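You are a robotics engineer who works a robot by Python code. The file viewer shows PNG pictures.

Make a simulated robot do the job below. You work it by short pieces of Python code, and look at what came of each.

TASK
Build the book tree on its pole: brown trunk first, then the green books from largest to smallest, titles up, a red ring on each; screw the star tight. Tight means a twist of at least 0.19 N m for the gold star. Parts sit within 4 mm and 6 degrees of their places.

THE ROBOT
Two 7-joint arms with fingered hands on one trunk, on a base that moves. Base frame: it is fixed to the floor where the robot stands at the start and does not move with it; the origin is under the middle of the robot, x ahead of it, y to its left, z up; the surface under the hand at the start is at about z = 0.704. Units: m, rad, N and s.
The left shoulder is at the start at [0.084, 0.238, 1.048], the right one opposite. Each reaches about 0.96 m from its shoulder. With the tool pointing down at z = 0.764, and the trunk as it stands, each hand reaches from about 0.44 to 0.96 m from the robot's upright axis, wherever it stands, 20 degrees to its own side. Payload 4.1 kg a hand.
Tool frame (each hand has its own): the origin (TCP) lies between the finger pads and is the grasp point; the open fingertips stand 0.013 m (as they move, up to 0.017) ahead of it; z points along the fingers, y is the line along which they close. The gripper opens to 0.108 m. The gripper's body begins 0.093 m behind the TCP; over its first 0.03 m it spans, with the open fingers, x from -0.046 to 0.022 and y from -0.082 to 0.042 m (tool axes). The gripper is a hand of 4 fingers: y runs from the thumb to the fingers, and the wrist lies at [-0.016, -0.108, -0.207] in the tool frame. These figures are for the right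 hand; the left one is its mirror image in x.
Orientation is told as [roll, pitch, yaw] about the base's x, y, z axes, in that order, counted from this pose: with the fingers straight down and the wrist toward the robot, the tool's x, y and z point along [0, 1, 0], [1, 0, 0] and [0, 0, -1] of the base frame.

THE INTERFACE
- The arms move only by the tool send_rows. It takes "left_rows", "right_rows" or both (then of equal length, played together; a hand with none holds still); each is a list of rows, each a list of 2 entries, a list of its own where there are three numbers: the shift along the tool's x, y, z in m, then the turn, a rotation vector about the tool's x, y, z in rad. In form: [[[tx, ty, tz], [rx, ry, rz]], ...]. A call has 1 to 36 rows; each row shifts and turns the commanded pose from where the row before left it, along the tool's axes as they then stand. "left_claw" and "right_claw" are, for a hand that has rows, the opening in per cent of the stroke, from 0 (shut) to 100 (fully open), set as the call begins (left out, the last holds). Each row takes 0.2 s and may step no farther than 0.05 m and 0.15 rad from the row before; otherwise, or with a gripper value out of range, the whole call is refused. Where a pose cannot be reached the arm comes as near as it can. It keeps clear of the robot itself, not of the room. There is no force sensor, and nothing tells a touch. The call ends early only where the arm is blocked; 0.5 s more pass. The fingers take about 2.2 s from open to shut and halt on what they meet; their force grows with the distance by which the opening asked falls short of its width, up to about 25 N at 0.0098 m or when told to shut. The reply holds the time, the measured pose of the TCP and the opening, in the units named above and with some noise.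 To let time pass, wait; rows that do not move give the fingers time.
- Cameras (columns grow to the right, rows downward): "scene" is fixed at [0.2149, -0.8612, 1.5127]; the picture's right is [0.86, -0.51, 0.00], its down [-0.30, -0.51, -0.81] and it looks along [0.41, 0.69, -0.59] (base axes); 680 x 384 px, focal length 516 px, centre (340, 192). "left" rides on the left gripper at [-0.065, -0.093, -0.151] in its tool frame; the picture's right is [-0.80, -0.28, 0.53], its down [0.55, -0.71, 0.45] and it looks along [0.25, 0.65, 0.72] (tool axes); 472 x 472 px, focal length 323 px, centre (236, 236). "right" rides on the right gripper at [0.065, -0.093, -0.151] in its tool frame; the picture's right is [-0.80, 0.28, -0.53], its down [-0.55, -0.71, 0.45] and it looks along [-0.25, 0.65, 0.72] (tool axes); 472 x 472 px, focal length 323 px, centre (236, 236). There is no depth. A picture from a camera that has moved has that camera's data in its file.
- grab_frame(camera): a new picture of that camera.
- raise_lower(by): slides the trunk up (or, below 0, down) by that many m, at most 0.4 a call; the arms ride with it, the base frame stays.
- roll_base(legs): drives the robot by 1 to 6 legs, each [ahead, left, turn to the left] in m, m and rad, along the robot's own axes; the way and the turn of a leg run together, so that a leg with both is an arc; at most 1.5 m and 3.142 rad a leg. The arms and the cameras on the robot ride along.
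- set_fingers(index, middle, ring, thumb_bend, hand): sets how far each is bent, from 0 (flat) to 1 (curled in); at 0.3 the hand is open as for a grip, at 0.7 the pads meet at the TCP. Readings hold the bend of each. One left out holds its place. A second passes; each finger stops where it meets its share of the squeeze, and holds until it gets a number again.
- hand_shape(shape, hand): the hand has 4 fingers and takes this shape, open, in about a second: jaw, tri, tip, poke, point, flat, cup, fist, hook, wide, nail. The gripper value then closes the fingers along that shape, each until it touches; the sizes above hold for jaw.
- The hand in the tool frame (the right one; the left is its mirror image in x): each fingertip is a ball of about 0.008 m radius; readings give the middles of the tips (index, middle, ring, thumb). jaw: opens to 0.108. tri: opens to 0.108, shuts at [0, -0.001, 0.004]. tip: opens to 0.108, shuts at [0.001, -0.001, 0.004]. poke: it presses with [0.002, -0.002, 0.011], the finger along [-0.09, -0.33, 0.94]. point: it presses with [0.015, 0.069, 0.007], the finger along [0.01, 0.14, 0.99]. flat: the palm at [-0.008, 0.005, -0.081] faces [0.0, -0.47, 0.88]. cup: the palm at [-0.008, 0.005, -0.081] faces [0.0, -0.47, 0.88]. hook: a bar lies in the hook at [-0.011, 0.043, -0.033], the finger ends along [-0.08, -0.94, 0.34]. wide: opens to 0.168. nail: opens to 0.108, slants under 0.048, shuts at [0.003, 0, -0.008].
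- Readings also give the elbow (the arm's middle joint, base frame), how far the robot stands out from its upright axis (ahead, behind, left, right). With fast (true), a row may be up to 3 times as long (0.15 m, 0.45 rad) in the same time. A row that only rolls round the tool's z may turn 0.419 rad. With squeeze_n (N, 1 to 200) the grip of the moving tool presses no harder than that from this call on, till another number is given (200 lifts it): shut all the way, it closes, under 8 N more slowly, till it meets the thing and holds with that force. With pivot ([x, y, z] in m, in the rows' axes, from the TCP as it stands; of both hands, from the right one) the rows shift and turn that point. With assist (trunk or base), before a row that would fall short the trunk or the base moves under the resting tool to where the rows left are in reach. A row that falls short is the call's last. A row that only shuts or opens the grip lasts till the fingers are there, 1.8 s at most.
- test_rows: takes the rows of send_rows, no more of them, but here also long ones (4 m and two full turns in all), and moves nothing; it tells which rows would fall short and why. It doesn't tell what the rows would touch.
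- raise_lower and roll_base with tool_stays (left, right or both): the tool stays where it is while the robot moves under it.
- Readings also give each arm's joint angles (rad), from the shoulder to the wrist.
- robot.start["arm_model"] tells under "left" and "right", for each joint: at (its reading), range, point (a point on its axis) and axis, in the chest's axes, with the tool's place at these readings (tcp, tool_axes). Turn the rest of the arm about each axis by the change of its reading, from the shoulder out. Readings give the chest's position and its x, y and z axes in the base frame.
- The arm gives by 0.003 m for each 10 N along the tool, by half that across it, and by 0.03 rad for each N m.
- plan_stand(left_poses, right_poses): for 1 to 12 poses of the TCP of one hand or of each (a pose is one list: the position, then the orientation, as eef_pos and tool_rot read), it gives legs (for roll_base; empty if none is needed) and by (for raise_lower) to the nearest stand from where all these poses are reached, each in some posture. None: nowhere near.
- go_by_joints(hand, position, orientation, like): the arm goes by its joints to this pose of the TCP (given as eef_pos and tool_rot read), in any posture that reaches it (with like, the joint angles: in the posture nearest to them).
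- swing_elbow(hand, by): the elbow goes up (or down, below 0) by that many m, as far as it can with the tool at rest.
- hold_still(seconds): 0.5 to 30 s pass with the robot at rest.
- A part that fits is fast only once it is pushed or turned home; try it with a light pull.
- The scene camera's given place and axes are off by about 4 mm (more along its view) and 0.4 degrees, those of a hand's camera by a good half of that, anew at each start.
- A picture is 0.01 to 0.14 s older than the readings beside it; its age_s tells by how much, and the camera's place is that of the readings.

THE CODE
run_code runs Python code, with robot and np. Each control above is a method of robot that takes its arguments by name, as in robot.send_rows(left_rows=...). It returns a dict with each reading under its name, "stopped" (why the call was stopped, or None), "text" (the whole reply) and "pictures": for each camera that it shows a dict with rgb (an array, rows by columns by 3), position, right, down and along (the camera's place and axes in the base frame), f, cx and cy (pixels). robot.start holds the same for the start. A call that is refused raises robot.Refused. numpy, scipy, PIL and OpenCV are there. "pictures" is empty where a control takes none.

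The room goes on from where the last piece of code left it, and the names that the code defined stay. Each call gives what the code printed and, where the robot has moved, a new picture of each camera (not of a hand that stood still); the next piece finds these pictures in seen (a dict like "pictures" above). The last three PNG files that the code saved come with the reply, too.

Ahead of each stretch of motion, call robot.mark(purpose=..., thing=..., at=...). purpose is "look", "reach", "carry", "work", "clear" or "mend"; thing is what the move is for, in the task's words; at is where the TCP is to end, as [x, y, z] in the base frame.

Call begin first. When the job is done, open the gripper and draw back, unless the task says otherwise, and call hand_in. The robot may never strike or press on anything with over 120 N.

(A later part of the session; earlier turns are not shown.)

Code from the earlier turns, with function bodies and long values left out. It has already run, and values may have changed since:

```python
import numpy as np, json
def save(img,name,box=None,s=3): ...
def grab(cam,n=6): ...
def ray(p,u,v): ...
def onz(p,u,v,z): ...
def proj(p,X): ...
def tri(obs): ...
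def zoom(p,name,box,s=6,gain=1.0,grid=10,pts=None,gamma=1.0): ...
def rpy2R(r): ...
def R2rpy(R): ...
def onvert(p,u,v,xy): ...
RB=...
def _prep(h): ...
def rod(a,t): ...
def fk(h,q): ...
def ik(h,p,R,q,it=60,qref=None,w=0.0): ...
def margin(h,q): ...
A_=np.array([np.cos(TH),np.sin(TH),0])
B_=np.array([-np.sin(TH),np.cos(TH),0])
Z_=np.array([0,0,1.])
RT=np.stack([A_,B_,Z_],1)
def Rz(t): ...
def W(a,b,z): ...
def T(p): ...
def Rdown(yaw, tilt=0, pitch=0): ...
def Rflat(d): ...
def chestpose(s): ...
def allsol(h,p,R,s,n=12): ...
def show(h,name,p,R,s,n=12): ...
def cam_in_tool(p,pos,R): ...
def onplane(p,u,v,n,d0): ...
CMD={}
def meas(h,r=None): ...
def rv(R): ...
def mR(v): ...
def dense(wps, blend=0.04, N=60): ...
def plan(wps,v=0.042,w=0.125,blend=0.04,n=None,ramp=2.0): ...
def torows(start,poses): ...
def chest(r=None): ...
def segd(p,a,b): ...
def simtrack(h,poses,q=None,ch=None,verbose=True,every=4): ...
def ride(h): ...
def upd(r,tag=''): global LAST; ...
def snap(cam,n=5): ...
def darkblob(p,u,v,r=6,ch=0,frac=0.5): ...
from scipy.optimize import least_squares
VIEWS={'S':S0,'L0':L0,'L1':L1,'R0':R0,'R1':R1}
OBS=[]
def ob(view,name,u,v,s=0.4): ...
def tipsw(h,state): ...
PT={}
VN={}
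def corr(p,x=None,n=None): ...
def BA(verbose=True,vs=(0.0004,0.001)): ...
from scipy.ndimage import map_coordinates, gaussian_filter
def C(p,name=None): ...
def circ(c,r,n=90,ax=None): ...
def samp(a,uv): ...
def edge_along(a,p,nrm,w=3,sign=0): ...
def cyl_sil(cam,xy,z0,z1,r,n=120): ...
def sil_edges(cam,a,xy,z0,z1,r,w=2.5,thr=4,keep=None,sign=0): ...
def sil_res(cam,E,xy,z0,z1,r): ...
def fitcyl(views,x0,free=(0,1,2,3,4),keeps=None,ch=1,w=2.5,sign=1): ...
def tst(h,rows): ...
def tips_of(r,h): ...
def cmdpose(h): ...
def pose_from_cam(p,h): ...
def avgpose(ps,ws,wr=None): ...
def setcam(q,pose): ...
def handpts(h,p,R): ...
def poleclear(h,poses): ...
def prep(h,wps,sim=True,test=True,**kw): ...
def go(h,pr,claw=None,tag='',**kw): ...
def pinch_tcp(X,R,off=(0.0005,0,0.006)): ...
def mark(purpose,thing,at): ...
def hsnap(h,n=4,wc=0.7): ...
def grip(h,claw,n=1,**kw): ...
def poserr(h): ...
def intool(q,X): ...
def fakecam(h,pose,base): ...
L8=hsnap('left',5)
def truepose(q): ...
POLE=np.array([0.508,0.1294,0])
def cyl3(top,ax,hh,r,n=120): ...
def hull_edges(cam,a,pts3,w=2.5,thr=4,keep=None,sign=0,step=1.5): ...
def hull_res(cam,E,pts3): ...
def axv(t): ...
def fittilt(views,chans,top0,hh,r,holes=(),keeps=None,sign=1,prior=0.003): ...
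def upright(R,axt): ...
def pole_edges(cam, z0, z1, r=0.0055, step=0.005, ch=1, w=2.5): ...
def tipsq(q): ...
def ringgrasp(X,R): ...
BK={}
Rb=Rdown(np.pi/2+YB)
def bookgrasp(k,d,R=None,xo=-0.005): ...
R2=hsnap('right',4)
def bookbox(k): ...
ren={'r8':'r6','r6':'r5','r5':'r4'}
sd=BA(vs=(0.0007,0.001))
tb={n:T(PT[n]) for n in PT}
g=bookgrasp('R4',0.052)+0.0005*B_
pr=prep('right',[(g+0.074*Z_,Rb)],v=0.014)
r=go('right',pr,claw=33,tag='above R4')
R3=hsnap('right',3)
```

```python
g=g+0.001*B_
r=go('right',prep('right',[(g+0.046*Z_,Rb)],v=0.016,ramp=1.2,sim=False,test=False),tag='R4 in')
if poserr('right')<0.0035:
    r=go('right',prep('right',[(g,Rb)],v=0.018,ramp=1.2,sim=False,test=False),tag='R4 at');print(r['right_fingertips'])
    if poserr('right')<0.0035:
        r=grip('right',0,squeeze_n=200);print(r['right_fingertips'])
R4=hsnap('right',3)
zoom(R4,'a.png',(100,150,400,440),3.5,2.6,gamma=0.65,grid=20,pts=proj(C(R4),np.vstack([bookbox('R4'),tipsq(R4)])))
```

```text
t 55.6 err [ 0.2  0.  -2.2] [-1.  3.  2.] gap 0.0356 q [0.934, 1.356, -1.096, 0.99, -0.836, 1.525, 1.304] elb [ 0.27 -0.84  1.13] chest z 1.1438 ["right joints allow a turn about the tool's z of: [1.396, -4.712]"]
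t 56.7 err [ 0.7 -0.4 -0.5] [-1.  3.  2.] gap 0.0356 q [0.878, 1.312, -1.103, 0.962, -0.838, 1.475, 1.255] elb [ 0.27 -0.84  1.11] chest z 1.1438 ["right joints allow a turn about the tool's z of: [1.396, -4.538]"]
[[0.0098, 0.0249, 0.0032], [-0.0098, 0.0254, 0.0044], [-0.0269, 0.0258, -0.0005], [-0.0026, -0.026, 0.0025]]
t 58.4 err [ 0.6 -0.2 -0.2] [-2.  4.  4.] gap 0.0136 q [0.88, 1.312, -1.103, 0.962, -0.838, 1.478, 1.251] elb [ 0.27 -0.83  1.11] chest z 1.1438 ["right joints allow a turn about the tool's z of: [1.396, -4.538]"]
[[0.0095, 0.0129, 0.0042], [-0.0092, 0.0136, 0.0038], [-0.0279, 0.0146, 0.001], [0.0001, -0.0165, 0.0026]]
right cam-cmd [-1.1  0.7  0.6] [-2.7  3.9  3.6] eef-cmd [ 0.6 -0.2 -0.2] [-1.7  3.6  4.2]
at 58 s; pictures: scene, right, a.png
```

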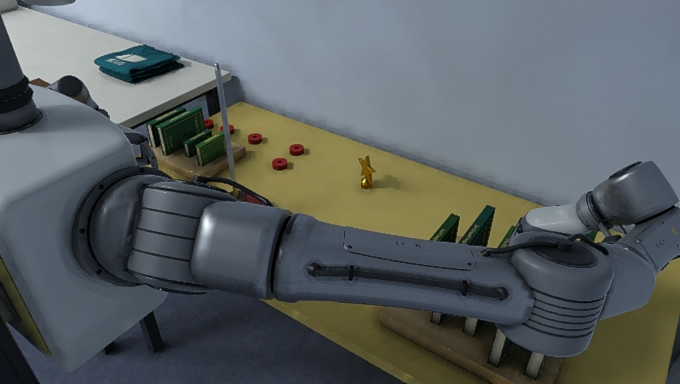

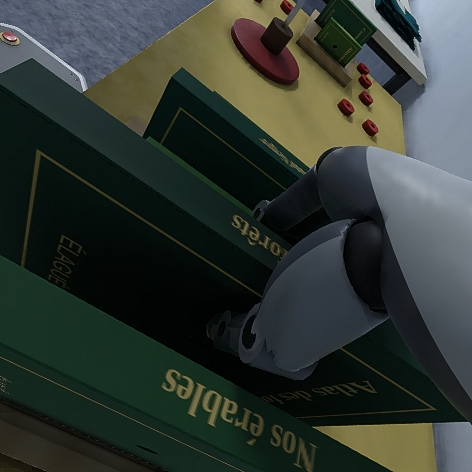

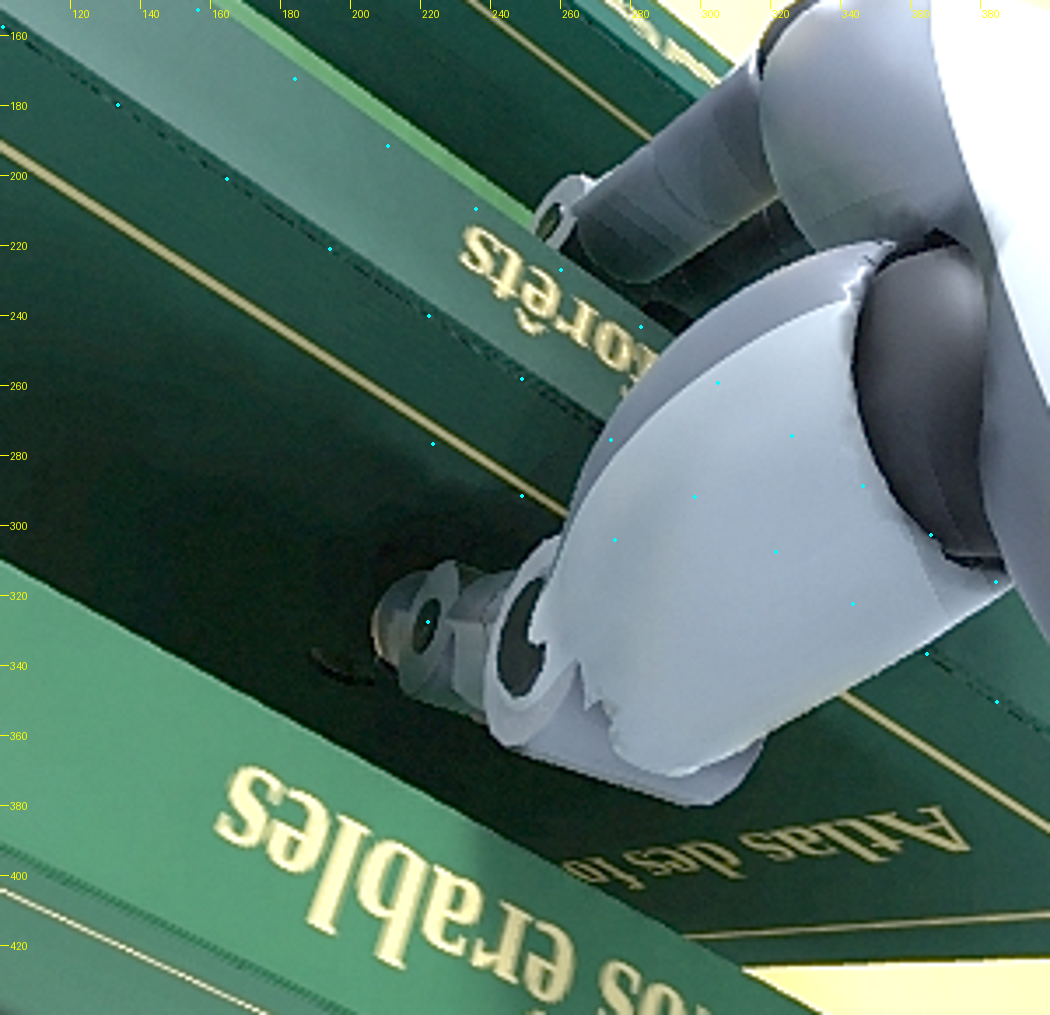

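```python
EX=np.array([1.,0,0])
def Rcarry(t,psi=np.pi,R0b=None):
    return Rz(psi*t)@(Rb if R0b is None else R0b)@rod(EX,np.pi/2*t*SG)
SG=-1
if (Rb@rod(EX,-np.pi/2))[2,1]>0:SG=1
print(SG,(RT.T@Rcarry(1)).round(2))
def bookcorners(k,d,xo=-0.005):
    b=BK[k];return np.array([[xo+sx*b['L']/2,sy*b['th']/2,z] for sx in(-1,0,1) for sy in(-1,1) for z in(-d,b['W']-d)])
def carrypath(k,g,d,end,n=8,zc=None):
    b=BK[k];z1=zc or 0.905+b['W']-d
    top=np.array([g[0],g[1],z1]);wps=[(top,Rb)]
    for t in np.arange(1,n+1)/n:
        p=top+(end-top)*t+0.03*np.sin(np.pi*t)*A_+0.02*np.sin(np.pi*t)*Z_
        wps.append((p,Rcarry(t)))
    return wps
Rf=Rcarry(1)
stop=POLE+1.085*Z_-(0.148+0.045)*Rf[:,2]+0.005*Rf[:,0]
wps=carrypath('R4',g,0.052,stop)
pr=prep('right',wps,sim='v',w=0.135,blend=0.03,test=False)
cs=bookcorners('R4',0.052)
for i,(p,R) in enumerate(pr[0]):
    X=np.array([T(p+R@c_) for c_ in cs])
    if i%2==0:print(i,X.min(0).round(3),X.max(0).round(3))
if len(pr[1])<=36:print(tst('right',pr[1])['text'])
```

```text
1 [[ 1.    0.   -0.01]
 [ 0.01 -0.    1.  ]
 [ 0.   -1.   -0.  ]]
0 tcp [ 0.58 -0.77  0.87] [ 0.91  1.32 -1.11  0.96 -0.84  1.5   1.27] e0.000 elb [ 0.27 -0.84  1.12] wr [ 0.6  -0.88  1.08] pole 0.78
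4 tcp [ 0.58 -0.77  1.03] [ 1.17  1.41 -1.12  0.95 -0.84  1.72  1.42] e0.000 elb [ 0.27 -0.83  1.19] wr [ 0.6  -0.88  1.24] pole 0.78
8 tcp [ 0.59 -0.7   1.07] [ 1.39  1.34 -1.21  1.14 -1.04  1.82  1.28] e0.000 elb [ 0.31 -0.81  1.22] wr [ 0.63 -0.74  1.29] pole 0.68
12 tcp [ 0.59 -0.62  1.08] [ 1.53  1.3  -1.26  1.42 -1.2   1.78  1.11] e0.000 elb [ 0.32 -0.79  1.25] wr [ 0.6  -0.61  1.31] pole 0.56
16 tcp [ 0.58 -0.55  1.09] [ 1.61  1.29 -1.27  1.71 -1.33  1.64  0.9 ] e0.000 elb [ 0.32 -0.78  1.27] wr [ 0.53 -0.53  1.31] pole 0.48
20 tcp [ 0.57 -0.47  1.09] [ 1.59  1.32 -1.22  1.94 -1.42  1.41  0.64] e0.000 elb [ 0.31 -0.79  1.27] wr [ 0.47 -0.5   1.3 ] pole 0.45
24 tcp [ 0.56 -0.4   1.09] [ 1.46  1.35 -1.14  2.05 -1.42  1.1   0.23] e0.000 elb [ 0.31 -0.8   1.24] wr [ 0.44 -0.5   1.27] pole 0.45
28 tcp [ 0.54 -0.32  1.09] [ 1.24  1.26 -1.04  2.   -1.19  0.88 -0.39] e0.000 elb [ 0.32 -0.8   1.18] wr [ 0.47 -0.51  1.22] pole 0.43
31 tcp [ 0.52 -0.28  1.08] [ 1.13  1.11 -0.98  1.9  -1.02  0.91 -0.76] e0.000 elb [ 0.35 -0.78  1.13] wr [ 0.51 -0.49  1.19] pole 0.41
n 32 q [ 1.13  1.11 -0.98  1.9  -1.02  0.91 -0.76] arm-pole 0.41 margin 0.19 hand-pole (np.float64(0.177), 31, 6)
0 [ 0.452 -0.78   0.727] [ 0.724 -0.759  0.926]
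2 [ 0.452 -0.78   0.804] [ 0.724 -0.759  1.003]
4 [ 0.452 -0.78   0.887] [ 0.724 -0.757  1.087]
6 [ 0.454 -0.79   0.911] [ 0.73  -0.686  1.114]
8 [ 0.461 -0.795  0.92 ] [ 0.733 -0.613  1.12 ]
10 [ 0.472 -0.79   0.93 ] [ 0.735 -0.546  1.126]
12 [ 0.487 -0.772  0.942] [ 0.732 -0.489  1.13 ]
14 [ 0.506 -0.739  0.955] [ 0.723 -0.441  1.132]
16 [ 0.527 -0.69   0.968] [ 0.706 -0.403  1.133]
18 [ 0.52  -0.646  0.983] [ 0.71  -0.357  1.132]
20 [ 0.481 -0.613  0.998] [ 0.738 -0.298  1.129]
22 [ 0.446 -0.573  1.012] [ 0.751 -0.244  1.125]
24 [ 0.418 -0.526  1.028] [ 0.749 -0.2    1.119]
26 [ 0.398 -0.471  1.042] [ 0.731 -0.167  1.113]
28 [ 0.386 -0.409  1.058] [ 0.699 -0.146  1.105]
30 [ 0.382 -0.347  1.072] [ 0.661 -0.138  1.096]
every row is in reach
right fingertips at the last pose, as now bent (base frame): [[0.6, -0.036, 1.071], [0.582, -0.044, 1.07], [0.568, -0.054, 1.07], [0.592, -0.041, 1.101]]
at 58 s; pictures: scene
```

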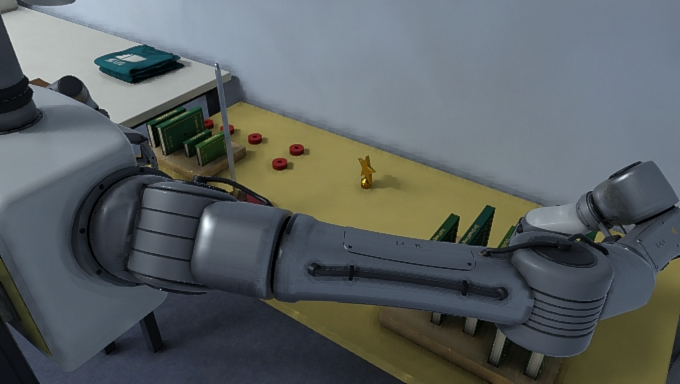

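```python
mark('carry','largest green book',POLE+0.78*Z_-0.048*Rf[:,2])
r=go('right',prep('right',[wps[0]],v=0.035,ramp=4,sim=False),tag='R4 lift');print(r['right_fingertips'])
R5=hsnap('right',3);S15=snap('scene',3)
zoom(R5,'a.png',(0,0,472,472),2.3,2.6,gamma=0.65,grid=20)
```

```text
every row is in reach
t 60.7 err [-0.8  0.3 -2.1] [-1.  3. -1.] gap 0.0132 q [1.164, 1.419, -1.061, 0.958, -0.857, 1.751, 1.454] elb [ 0.27 -0.83  1.19] chest z 1.1427 ["right joints allow a turn about the tool's z of: [1.396, -0.524]"]
[[0.0095, 0.0129, 0.0042], [-0.01, 0.0132, 0.0045], [-0.0276, 0.013, -0.0005], [0.0001, -0.0165, 0.0026]]
right cam-cmd [-1.  -0.3 -0.6] [-1.1  5.2 -2.1] eef-cmd [-0.8  0.3 -2.1] [-1.3  2.7 -0.8]
at 61 s; pictures: scene, right, a.png
```

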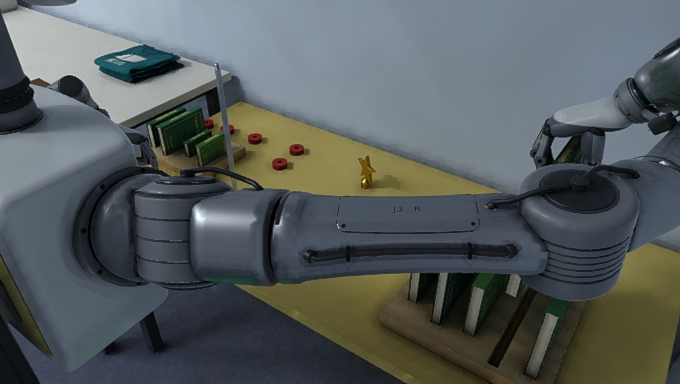

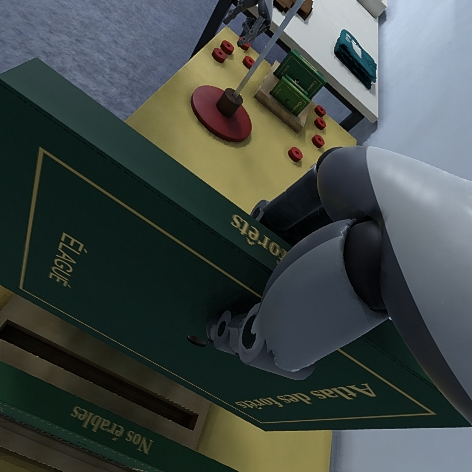

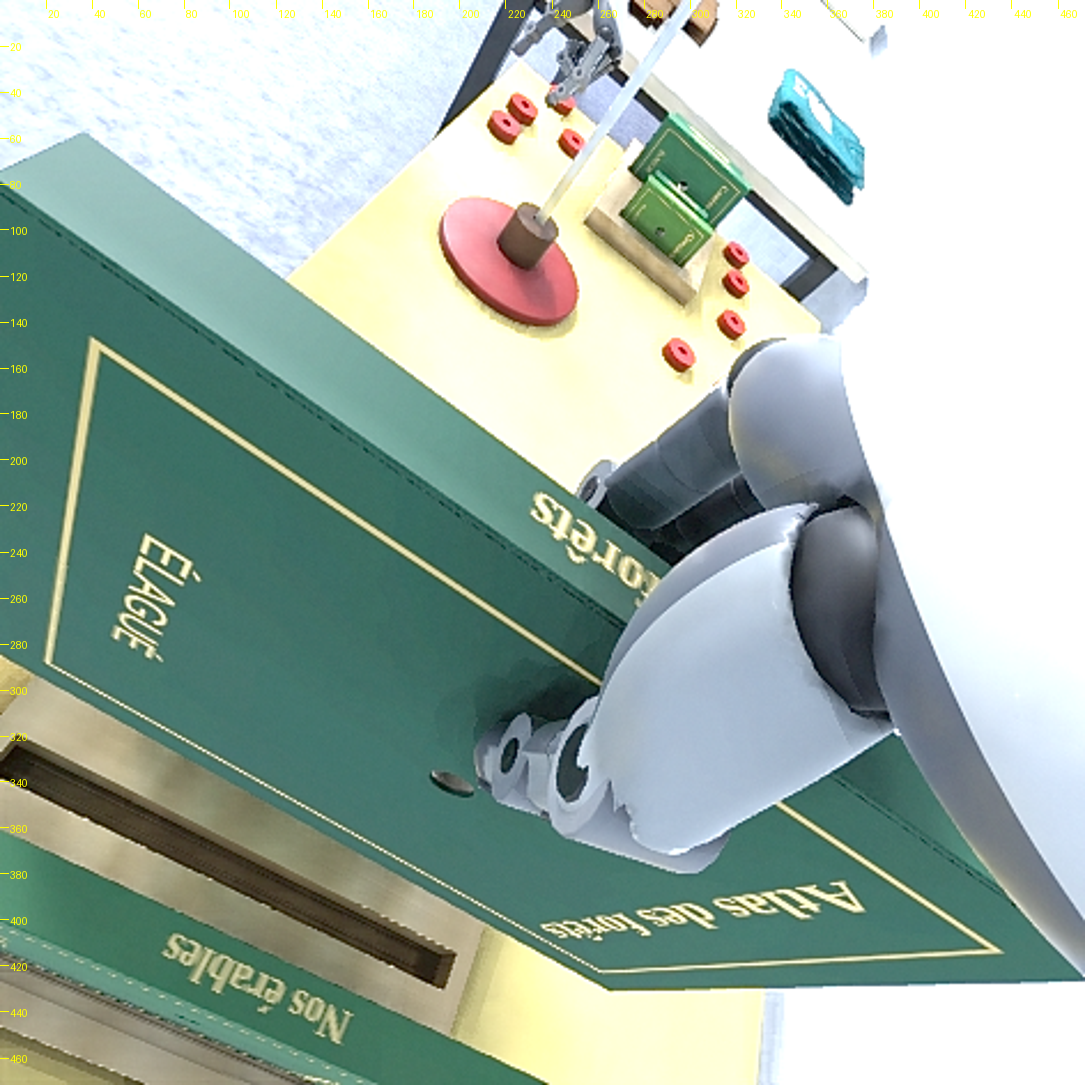

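```python
pr=prep('right',wps[1:],w=0.125,blend=0.03,ramp=3)
print(len(pr[1]))
r=go('right',pr,tag='R4 turn');print(r['right_fingertips'])
R6=hsnap('right',5);S16=snap('scene',5)
zoom(R6,'a.png',(0,0,472,472),2.5,2.0,gamma=0.65,grid=20)
zoom(S16,'b.png',(180,0,480,200),4.5,1.6,gamma=0.7,grid=20)
```

```text
n 31 q [ 1.13  1.11 -0.98  1.9  -1.03  0.91 -0.75] arm-pole 0.41 margin 0.18 hand-pole (np.float64(0.177), 30, 6)
every row is in reach
31
t 67.4 err [-2.1  1.5 -0.5] [-9. -4. -0.] gap 0.0123 q [1.007, 1.016, -0.757, 1.901, -1.175, 1.059, -0.648] elb [ 0.36 -0.76  1.08] chest z 1.1423 ["right joints allow a turn about the tool's z of: [6.283, -4.189]"]
[[0.0095, 0.0129, 0.0042], [-0.0094, 0.0141, 0.0044], [-0.0268, 0.0129, 0.0], [0.0001, -0.0165, 0.0026]]
right cam-cmd [-0.5 -0.2 -0.1] [-10.1  -3.4   0. ] eef-cmd [-2.1  1.5 -0.5] [-9.1 -3.7 -0.2]
at 67 s; pictures: scene, right, a.png, b.png
```

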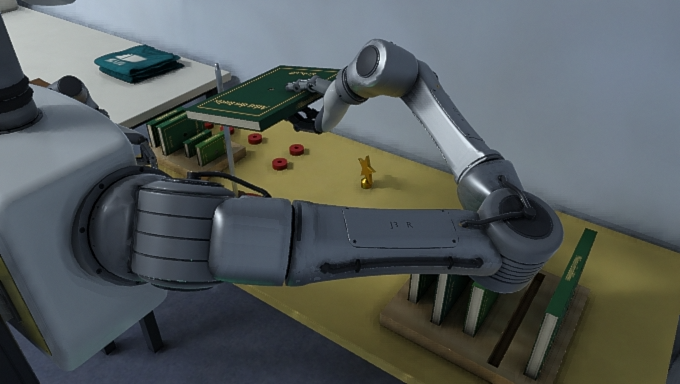

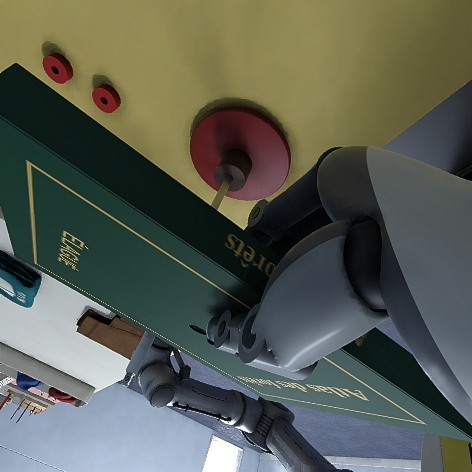

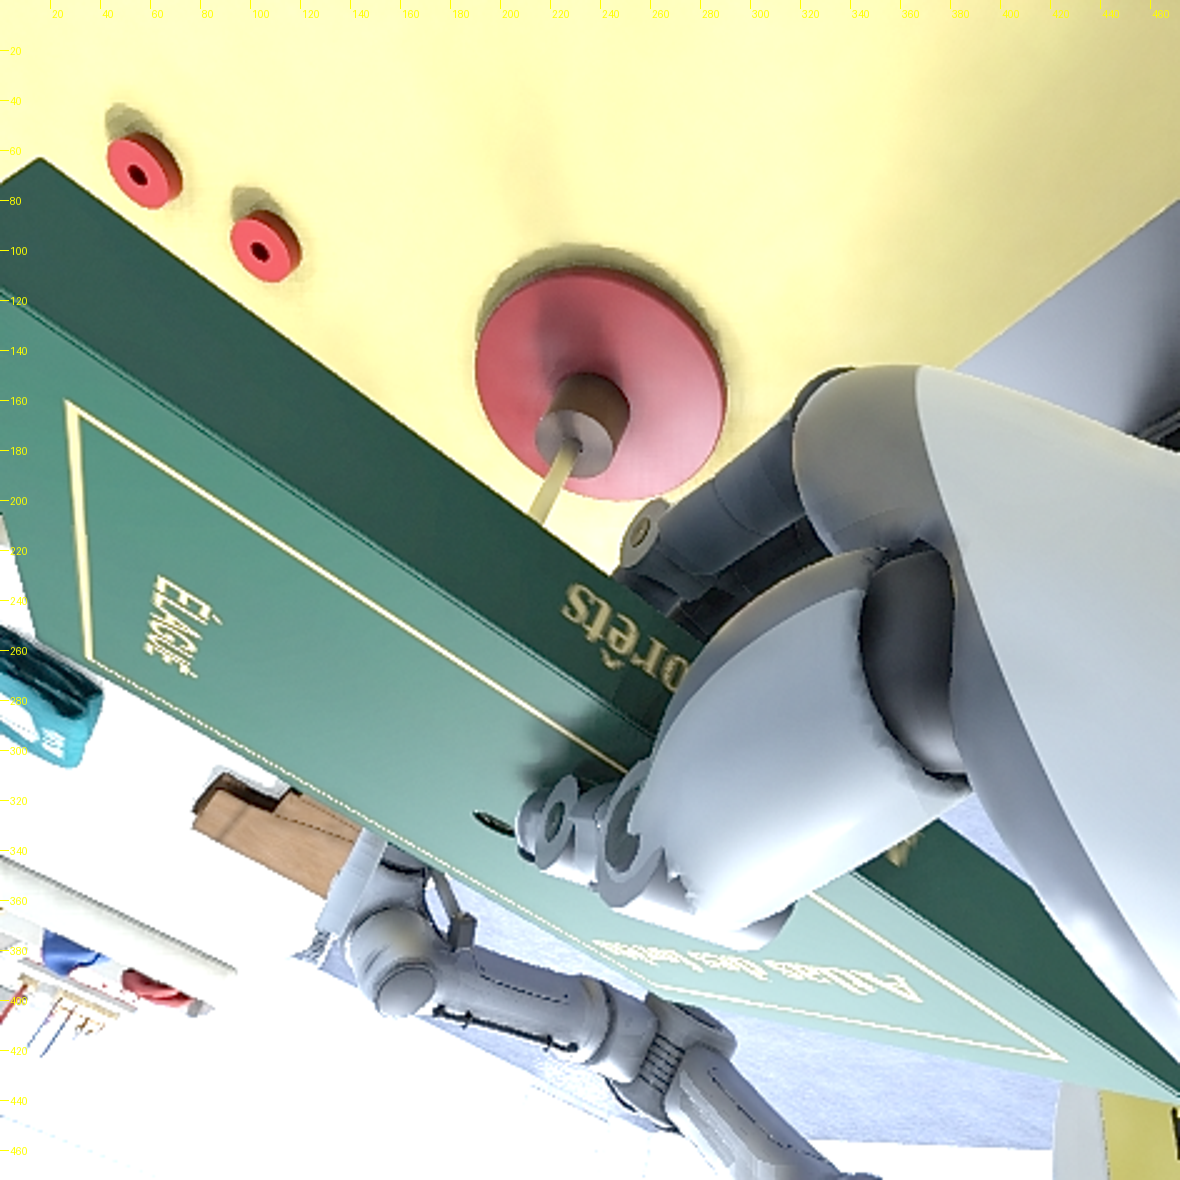

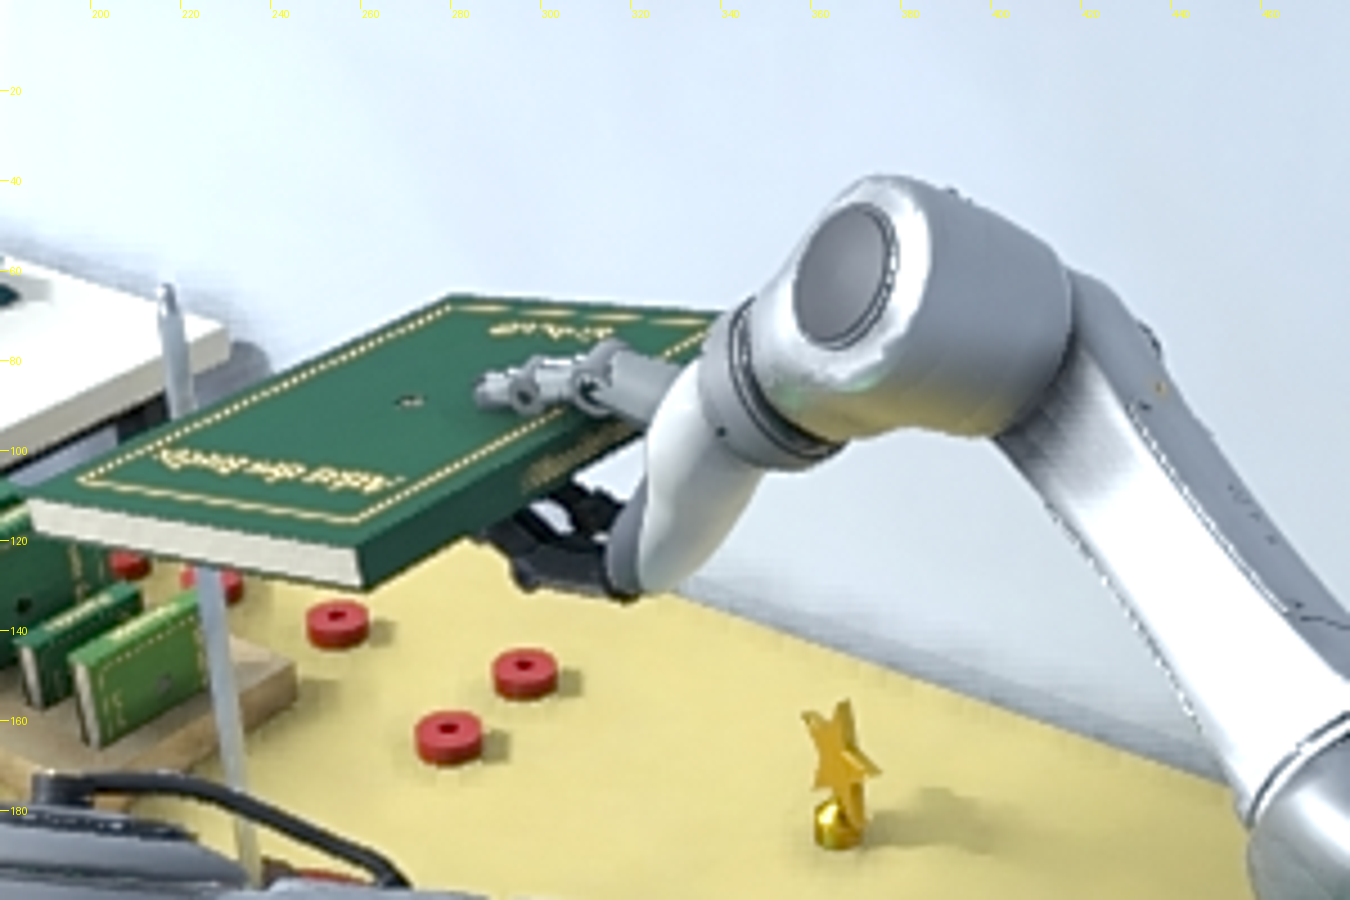

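```python
def booklines(L,Wd,th,ins):
    # book frame: x along the long edge, y down (title face at -th/2), z from spine to fore-edge; origin at the middle
    l,w,t=L/2,Wd/2,th/2;E=[]
    for sy in(-1,1):
        for sz in(-1,1):E.append(((-l,sy*t,sz*w),(l,sy*t,sz*w),[(0,sy,0),(0,0,sz)],'e'))
        for sx in(-1,1):E.append(((sx*l,sy*t,-w),(sx*l,sy*t,w),[(0,sy,0),(sx,0,0)],'e'))
    for sx in(-1,1):
        for sz in(-1,1):E.append(((sx*l,-t,sz*w),(sx*l,t,sz*w),[(sx,0,0),(0,0,sz)],'e'))
    a,b=l-ins[0],w-ins[1]
    for sz in(-1,1):E.append(((-a,-t,sz*b),(a,-t,sz*b),[(0,-1,0)],'r'))
    for sx in(-1,1):E.append(((sx*a,-t,-b),(sx*a,-t,b),[(0,-1,0)],'r'))
    return E
def isgreen(c): return (c[1]>c[0]*1.25+2)&(c[1]>c[2]*0.93)
def bookmeas(cam,pose,dims,w,useframe=True):
    c,R=pose;a=cam['rgbf'];out=[];H,Wi=a.shape[:2];red=np.sqrt(a[...,0]+3)
    for i,(p0,p1,ns,kind) in enumerate(booklines(*dims)):
        P0=c+R@p0;P1=c+R@p1;vis=[(R@n)@(cam['position']-(P0+P1)/2)>0 for n in ns]
        if not any(vis) or (kind=='r' and not useframe):continue
        if kind=='e' and all(vis):continue
        for t in np.linspace(0.04,0.96,40 if np.linalg.norm(P1-P0)>0.04 else 4):
            X=P0+t*(P1-P0)
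            if (X-cam['position'])@cam['along']<0.03:continue
            p=proj(cam,X)
            if not(w+3<p[0]<Wi-w-3 and w+3<p[1]<H-w-3):continue
            tg=proj(cam,X+0.001*(P1-P0))-p;tg/=np.linalg.norm(tg);n=np.array([tg[1],-tg[0]])
            ts=np.arange(-w-1,w+1.01,0.25);v=np.mean([samp(red,p+ts[:,None]*n+o*tg) for o in(-1,0,1)],0)
            if kind=='r':
                g=gaussian_filter(v,2.5)-gaussian_filter(v,10);thr=0.25
            else:
                g=np.abs(np.gradient(gaussian_filter(v,2.0)))*4;thr=0.5
            k=np.argmax(g[4:-4])+4
            if g[k]<thr or k in(4,len(g)-5):continue
            ww=np.clip(g-0.6*g[k],0,None)*(np.abs(ts-ts[k])<2);e=p+n*(ww@ts/ww.sum())
            cols=[np.array([samp(a[...,j],(e+s*n)[None])[0] for j in range(3)]) for s in((-3.5,3.5) if kind=='r' else(-1.8,1.8))]
            gs=[isgreen(x) for x in cols]
            if not any(gs):continue
            if kind=='e' and all(gs):continue
            out.append((i,t,*e,*n))
    return np.array(out).reshape(-1,6)
def fitbook(pose0,dims,views,pts=(),ws=(5,3,2,2),freedims=(),prior=None,wts=None):
    c,R=pose0;d=np.r_[dims[:3],dims[3]];fd=list(freedims)
    def un(x):
        dd=d.copy();dd[fd]+=x[6:];return (c+x[:3],R@mR(x[3:6])),(dd[0],dd[1],dd[2],dd[3:])
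    x=np.zeros(6+len(fd))
    for w in ws:
        Ms=[bookmeas(v,*un(x),w) if w else np.zeros((0,6)) for v in views]
        def f(x):
            (cc,RR),dm=un(x);E=booklines(*dm);P0=np.array([e[0] for e in E]);P1=np.array([e[1] for e in E]);res=[]
            for j,(v,M) in enumerate(zip(views,Ms)):
                if len(M):
                    ii=M[:,0].astype(int);X=cc+(P0[ii]+M[:,1:2]*(P1[ii]-P0[ii]))@RR.T;res.append(((proj(v,X)-M[:,2:4])*M[:,4:6]).sum(1)*(wts[j] if wts else 1))
            for v,pb,uv,wt in pts:res.append((proj(v,cc+RR@(np.array(pb)*[dm[0]/2,dm[2]/2,dm[1]/2]))-uv)*wt)
            res.append(x[6:]/0.003*0.4)
            if prior:res.append(x[:6]/np.array(prior)*0.4)
            return np.concatenate(res)
        so=least_squares(f,x,loss='cauchy' if w else 'linear',f_scale=max(0.4,w/4),x_scale=[.001]*3+[.01]*3+[.001]*len(fd));x=so.x
    pose,dm=un(x);print('fit: n',[len(M) for M in Ms],'med %.2f'%np.median(np.abs(so.fun)),'dims',np.r_[dm[:3],dm[3]])
    return pose,dm,Ms
def bookpts(pose,dims,n=25):
    c,R=pose;return np.vstack([c+np.linspace(e[0],e[1],n if np.linalg.norm(np.subtract(e[0],e[1]))>0.04 else 3)@R.T for e in booklines(*dims) if e[3]=='r' or e[0][1]<0 or e[1][1]<0]+[circ(c-R[:,1]*dims[2]/2,0.0066,10,R[:,1])])
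VIEWS['R6']=R6
ob('R6','r7',*darkblob(R6,104,100,7)[0],0.3);ob('R6','r8',*darkblob(R6,55,69.6,7)[0],0.3)
zoom(R6,'c.png',(120,300,220,380),10,1.2,gamma=0.8,grid=10)
sd=BA(vs=(0.0007,0.001));print(proj(C(R6),PT['ptip']))
hp=truepose(R6);Rd=hp[1]@rod(EX,-0.17);print((RT.T@Rd).round(2))
p0=(hp[0]+Rd@np.array([-0.005,0,0.049]),Rd);dims=(0.2716,0.2,0.0195,(0.015,0.015))
cs_,cr=C(S16),C(R6)
pts=[(cs_,(-1,-1,1),(185.5,110.8),2),(cs_,(-1,-1,-1),(260,121.6),2),(cs_,(1,-1,1),(280,65),2),(cs_,(0,-1,0),(270.7,88.7),2),(cs_,(-1,1,-1),(260.4,131),2),(cr,(0,-1,0),(197.4,329),2),(cr,(1,1,-1),(16,63),2)]
bp,dm,Ms=fitbook(p0,dims,[cs_,cr],pts,ws=(0,5,3,2,2),freedims=(0,1,2,3,4))
print('hole',T(bp[0]),'in tool',hp[1].T@(bp[0]-hp[0]),'rot in tool',np.degrees(rv(hp[1].T@bp[1])))
zoom(R6,'a.png',(0,0,472,472),2.5,2.0,gamma=0.65,grid=20,pts=proj(cr,bookpts(bp,dm)))
zoom(S16,'b.png',(180,50,350,140),7,1.6,gamma=0.7,grid=20,pts=proj(cs_,bookpts(bp,dm)))
```

```text
cost 18.7 n 160
scene [ 0.  -0.6  0.8  1.7 -4.1 -5.1] +- [1.6 1.5 1.7 1.3 1.4 1.1]
left [ 1.7  0.6  1.  -0.7  1.9  0.4] +- [0.7 0.6 0.7 1.1 1.2 1.1]
right [-0.9  0.1  1.5 -1.6 -2.2 -2.3] +- [0.8 0.8 1.1 1.4 1.4 1.5]
[124.0203 385.7937]
[[ 1.    0.   -0.01]
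 [ 0.01 -0.18  0.98]
 [-0.   -0.98 -0.18]]
fit: n [173, 198] med 0.11 dims [0.2697 0.2025 0.0196 0.0183 0.0192]
hole [ 0.5187 -0.2359  1.0786] in tool [-0.0032  0.0057  0.0474] rot in tool [-10.4225   1.4611   0.4885]
at 67 s; pictures: c.png, a.png, b.png
```

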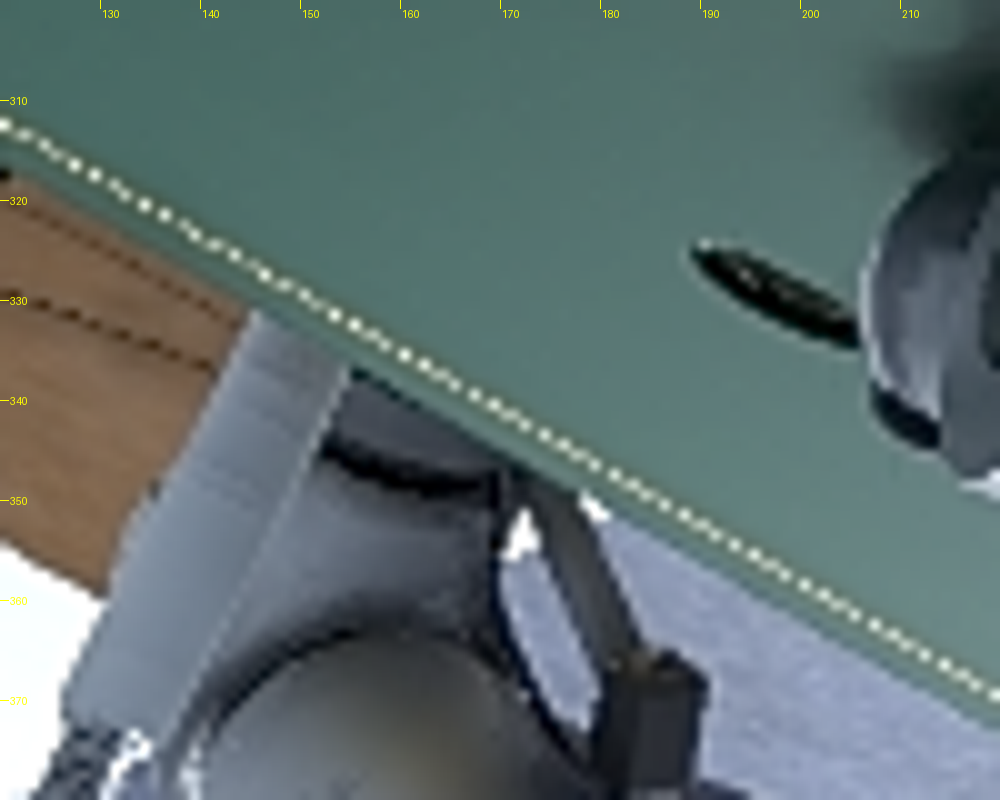

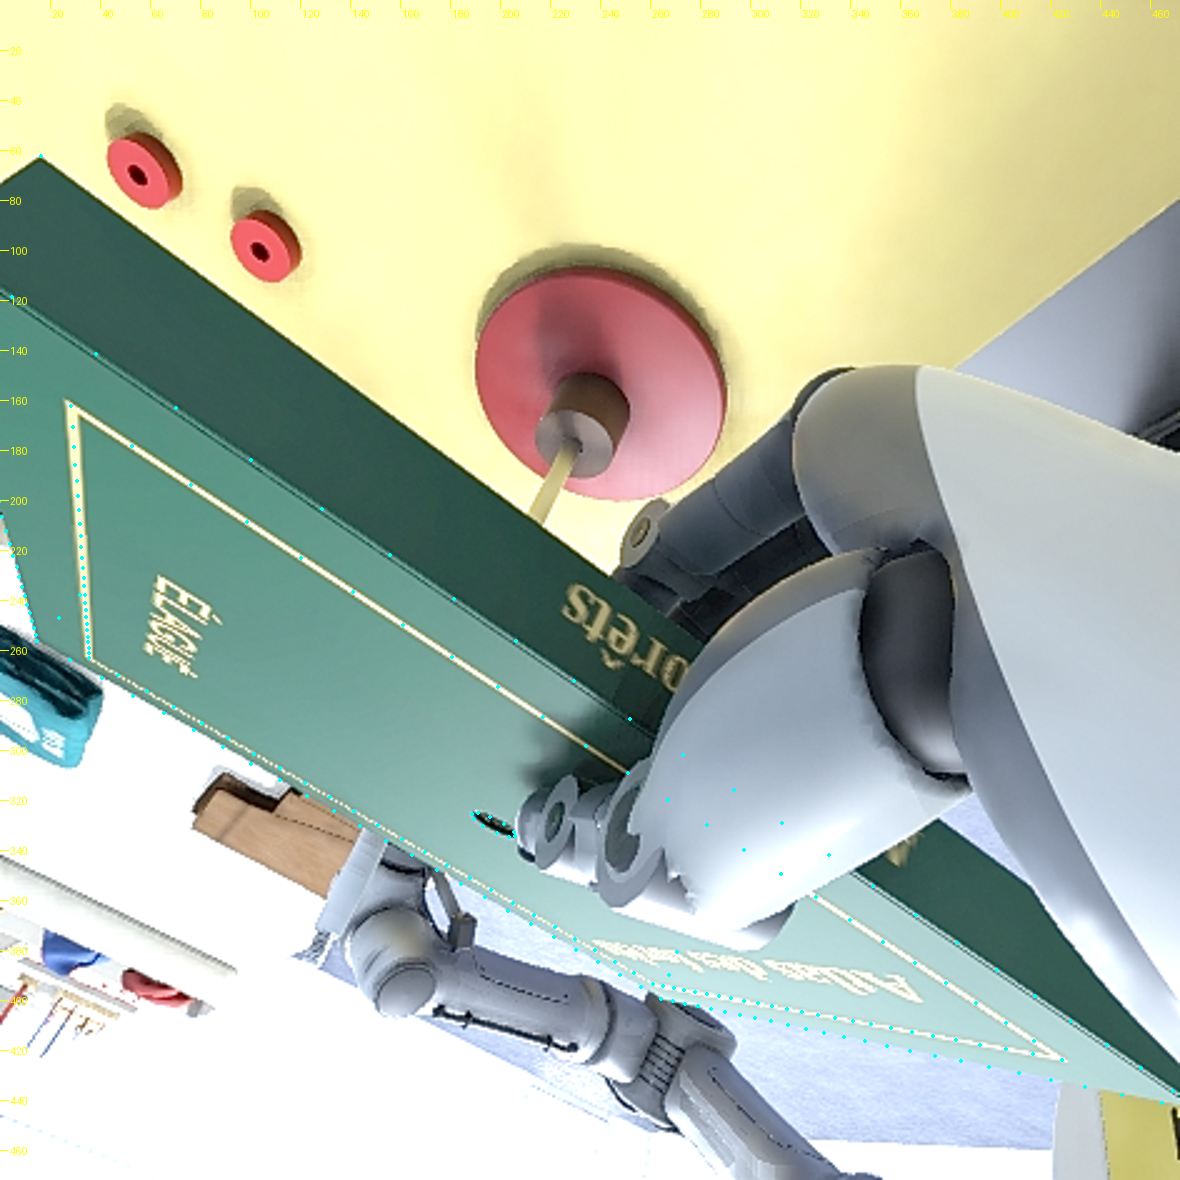

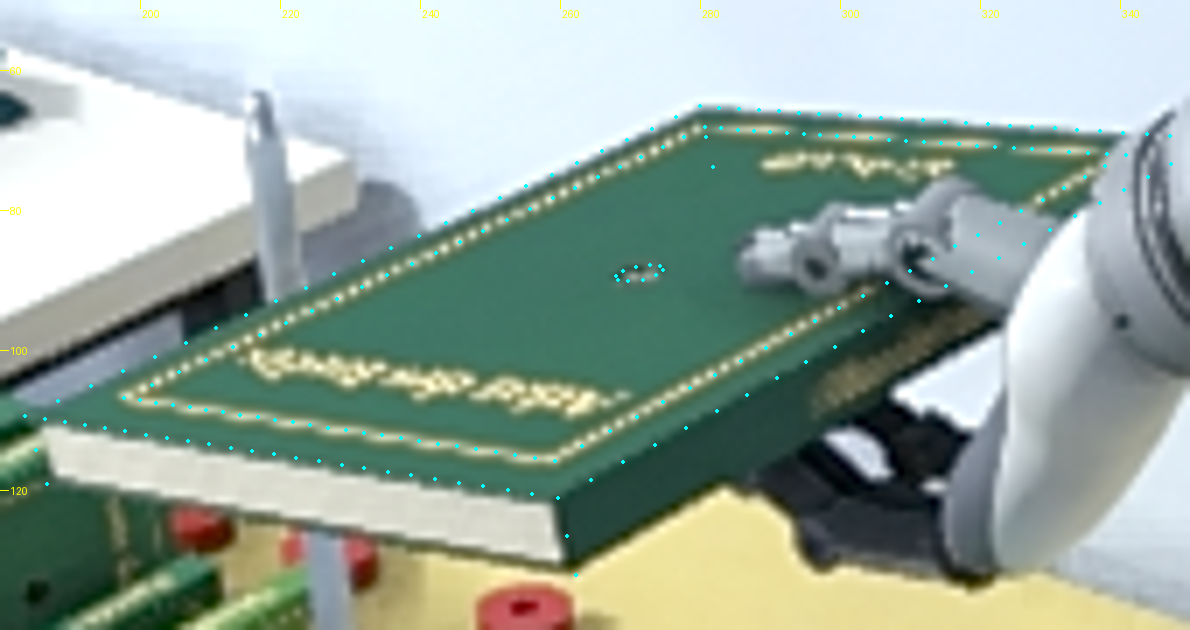

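```python
zoom(R6,'a.png',(110,360,150,400),20,0.9,gamma=1.3,grid=5,pts=[proj(C(R6),PT['ptip'])])
hpR=avgpose([meas('right',L8['state']),(np.array([0.7425,-0.179,1.0841]),rpy2R([0,0.002,0.4254]))],[1,2])
cl=cam_in_tool(C(L8),*hpR)
for nm,uv,x in(('iPIP',(361.5,86.3),0.022),('iDIP',(351.7,102),0.018),('mPIP',(353.7,74.3),0.0),('mDIP',(348.3,94.7),-0.002),('iMCP',(381,53),0.02),('tMCP',(435,88),0.008),('tIP',(433.5,113.7),0.003)):
    print(nm,onplane(cl,*uv,[1,0,0],x))
ct=cam_in_tool(cs_,*hp)
yy=[(x,y,z) for x in(-0.037,) for y in np.arange(0,0.071,0.01) for z in np.arange(-0.1,0.021,0.01)]
zoom(S16,'b.png',(270,70,345,145),14,2.6,gamma=0.55,grid=10,pts=proj(ct,yy))
zoom(S16,'c.png',(270,70,345,145),14,2.6,gamma=0.55,grid=10)
```

```text
iPIP [ 0.022   0.0464 -0.0396]
iDIP [ 0.018   0.0561 -0.0125]
mPIP [ 0.      0.0684 -0.0443]
mDIP [-0.002   0.0701 -0.0127]
iMCP [ 0.02    0.0329 -0.0851]
tMCP [ 0.008  -0.044  -0.0529]
tIP [ 0.003  -0.0547 -0.0184]
at 67 s; pictures: a.png, b.png, c.png
```

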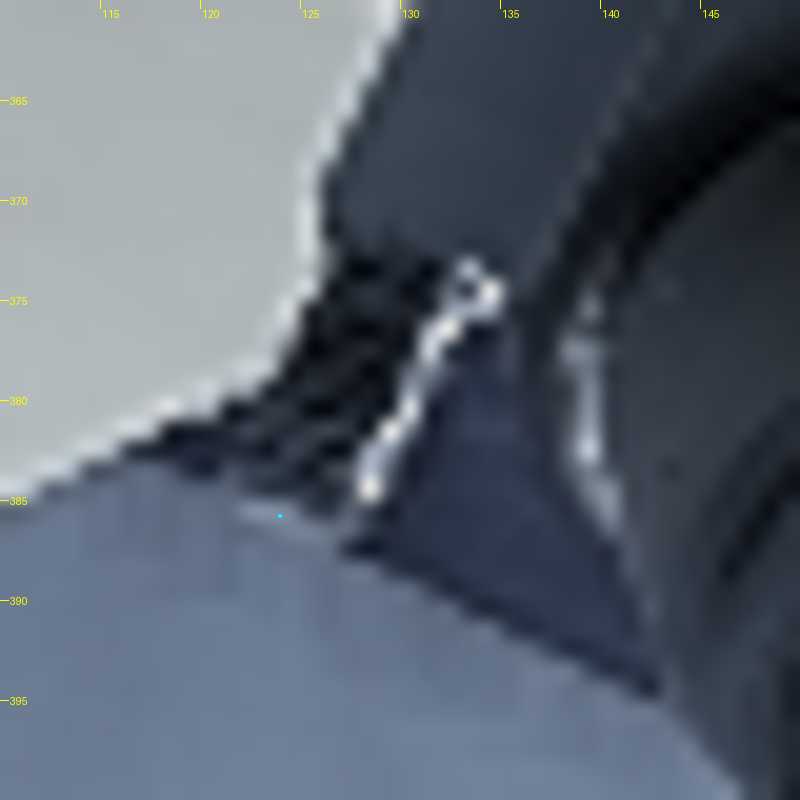

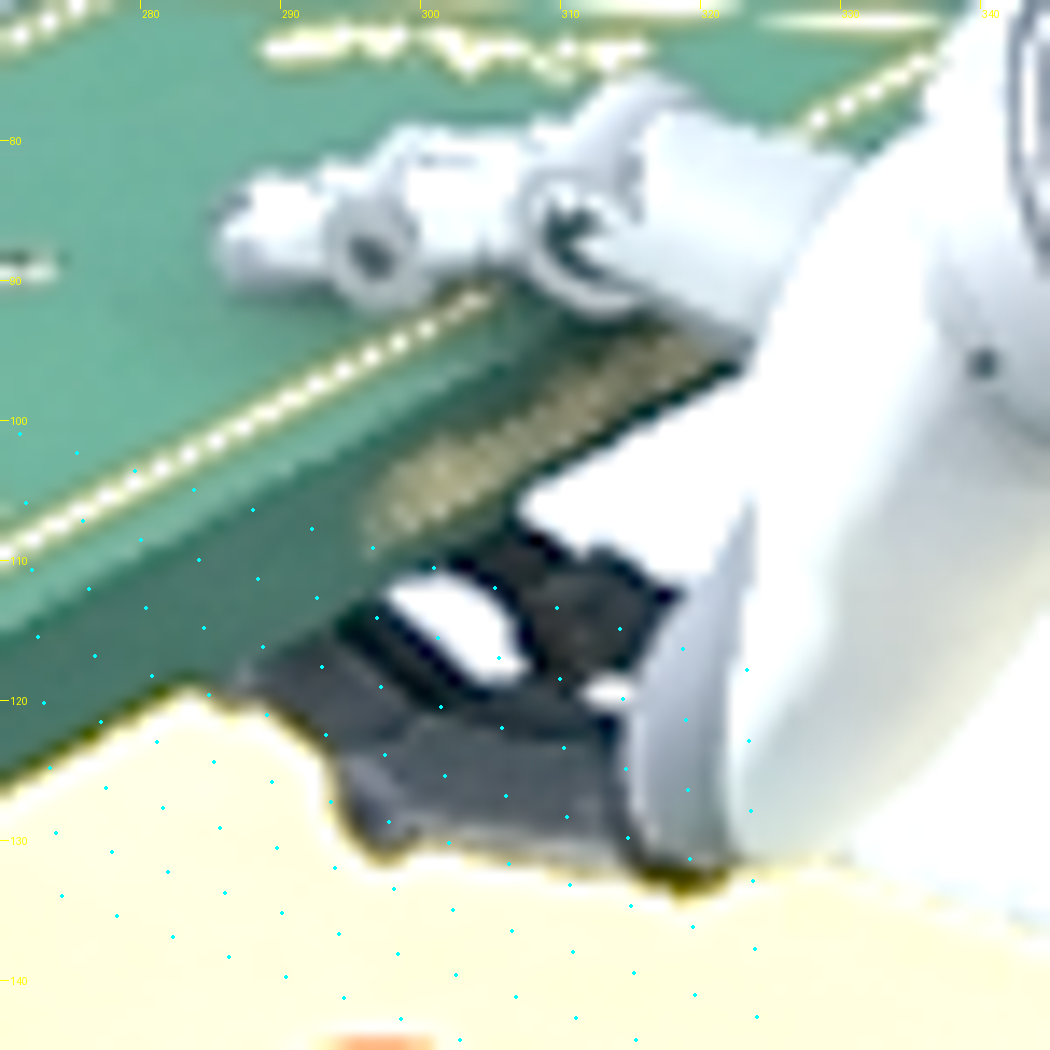

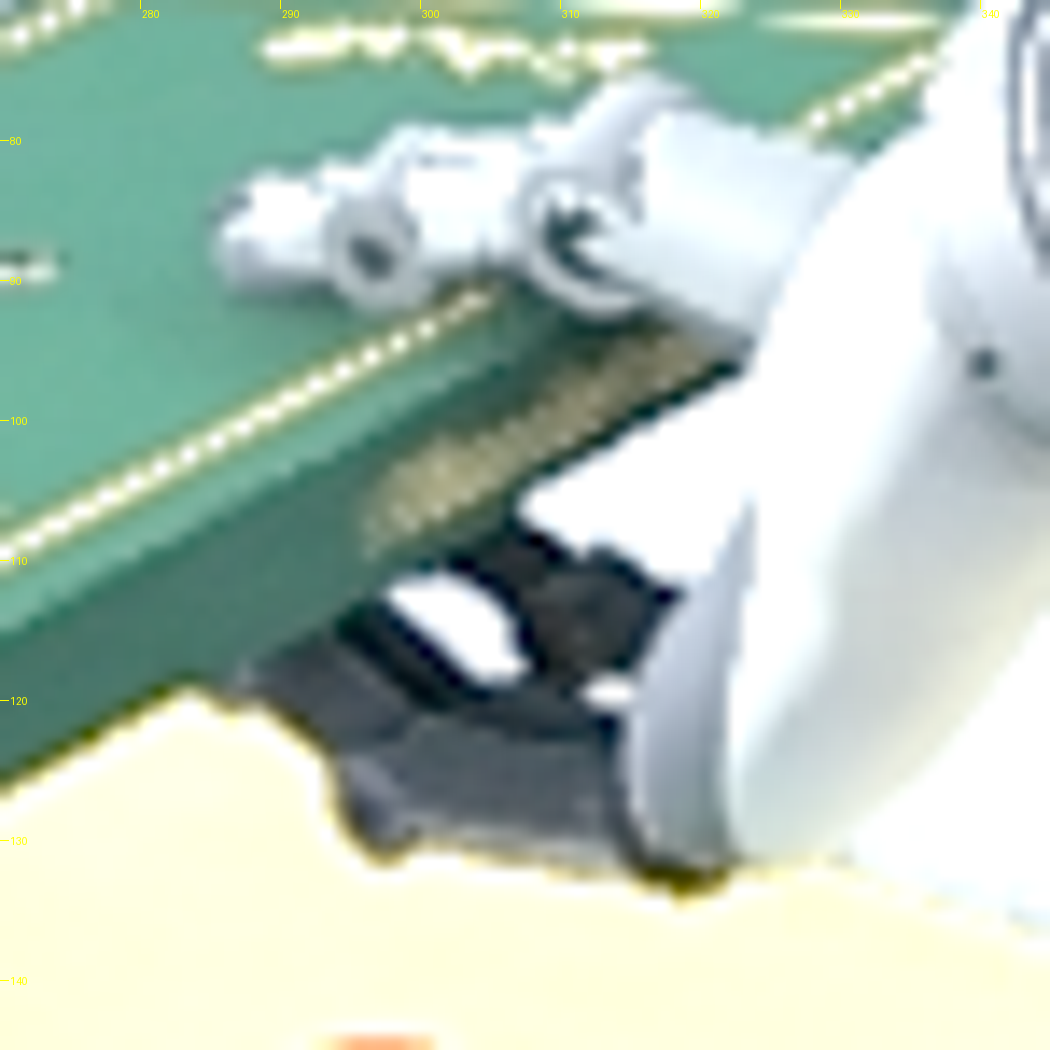

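```python
ob('R6','ptip',123.2,385.0,0.5);sd=BA(vs=(0.0007,0.001));POLE=np.r_[PT['ptip'][:2],0];ZTIP=PT['ptip'][2];print(POLE,ZTIP)
cs_,cr=C(S16),C(R6);hp=truepose(R6)
bp,dm,Ms=fitbook(bp,dm,[cs_,cr],ws=(2,2),freedims=(0,1,2))
INT=(hp[1].T@(bp[0]-hp[0]),hp[1].T@bp[1]);print(INT[0],np.degrees(rv(INT[1])))
def level(Rbk): return upright(Rbk,np.array([0,-1.,0]))
def cmd_for(h,now,want,useposerr=None):
    dR=want[1]@now[1].T;p,R=CMD[h];return want[0]+dR@(p-now[0]),dR@R
want=(POLE+(ZTIP+0.008+dm[2]/2)*Z_,level(bp[1]))
tg=cmd_for('right',bp,want)
mid=(CMD['right'][0]*[1,1,0]+0.012*Rf[:,2]+(tg[0][2]+0.008)*Z_,tg[1])
pr=prep('right',[mid,(tg[0]+0.008*Z_-0.03*Rf[:,2],tg[1]),tg],v=0.025,w=0.06,blend=0.02)
for (p,R) in pr[0]:
    cb=p+R@INT[0];Rk=R@INT[1];e=cb+Rk@np.array([0,dm[2]/2,dm[1]/2]);print('edge',(T(e)-T(POLE)).round(3),'hole',(T(cb+Rk[:,1]*dm[2]/2)-T(POLE)).round(3))
```

```text
cost 19.2 n 162
scene [ 0.3 -0.6  0.8  1.7 -4.3 -5.2] +- [1.6 1.5 1.7 1.3 1.3 1.1]
left [ 1.5  0.7  1.1 -0.7  2.1  0.2] +- [0.7 0.6 0.7 1.1 1.2 1.1]
right [-0.6  0.3  1.4 -1.3 -2.5 -2.6] +- [0.7 0.8 1.  1.4 1.3 1.4]
[0.5078 0.1295 0.    ] 1.1072023588813507
fit: n [170, 199] med 0.10 dims [0.2695 0.2023 0.0196 0.0183 0.0192]
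[-0.0033  0.0057  0.0472] [-10.4115   1.4504   0.4825]
n 10 q [ 1.16  0.73 -0.87  1.82 -1.3   0.82 -0.48] arm-pole 0.28 margin 0.62 hand-pole (np.float64(0.026), 9, 7)
every row is in reach
edge [ 0.005 -0.046  1.059] hole [ 0.003 -0.146  1.075]
edge [ 0.005 -0.042  1.078] hole [ 0.003 -0.142  1.089]
edge [ 0.005 -0.037  1.1  ] hole [ 0.003 -0.138  1.106]
edge [ 0.004 -0.024  1.121] hole [ 0.003 -0.125  1.121]
edge [ 0.004 -0.     1.125] hole [ 0.002 -0.101  1.124]
edge [0.004 0.024 1.125] hole [ 0.002 -0.077  1.124]
edge [0.003 0.048 1.125] hole [ 0.001 -0.053  1.124]
edge [0.003 0.072 1.123] hole [ 0.001 -0.029  1.122]
edge [0.003 0.092 1.119] hole [ 0.001 -0.009  1.118]
edge [0.002 0.1   1.117] hole [ 0.001 -0.001  1.116]
at 67 s; pictures: scene
```

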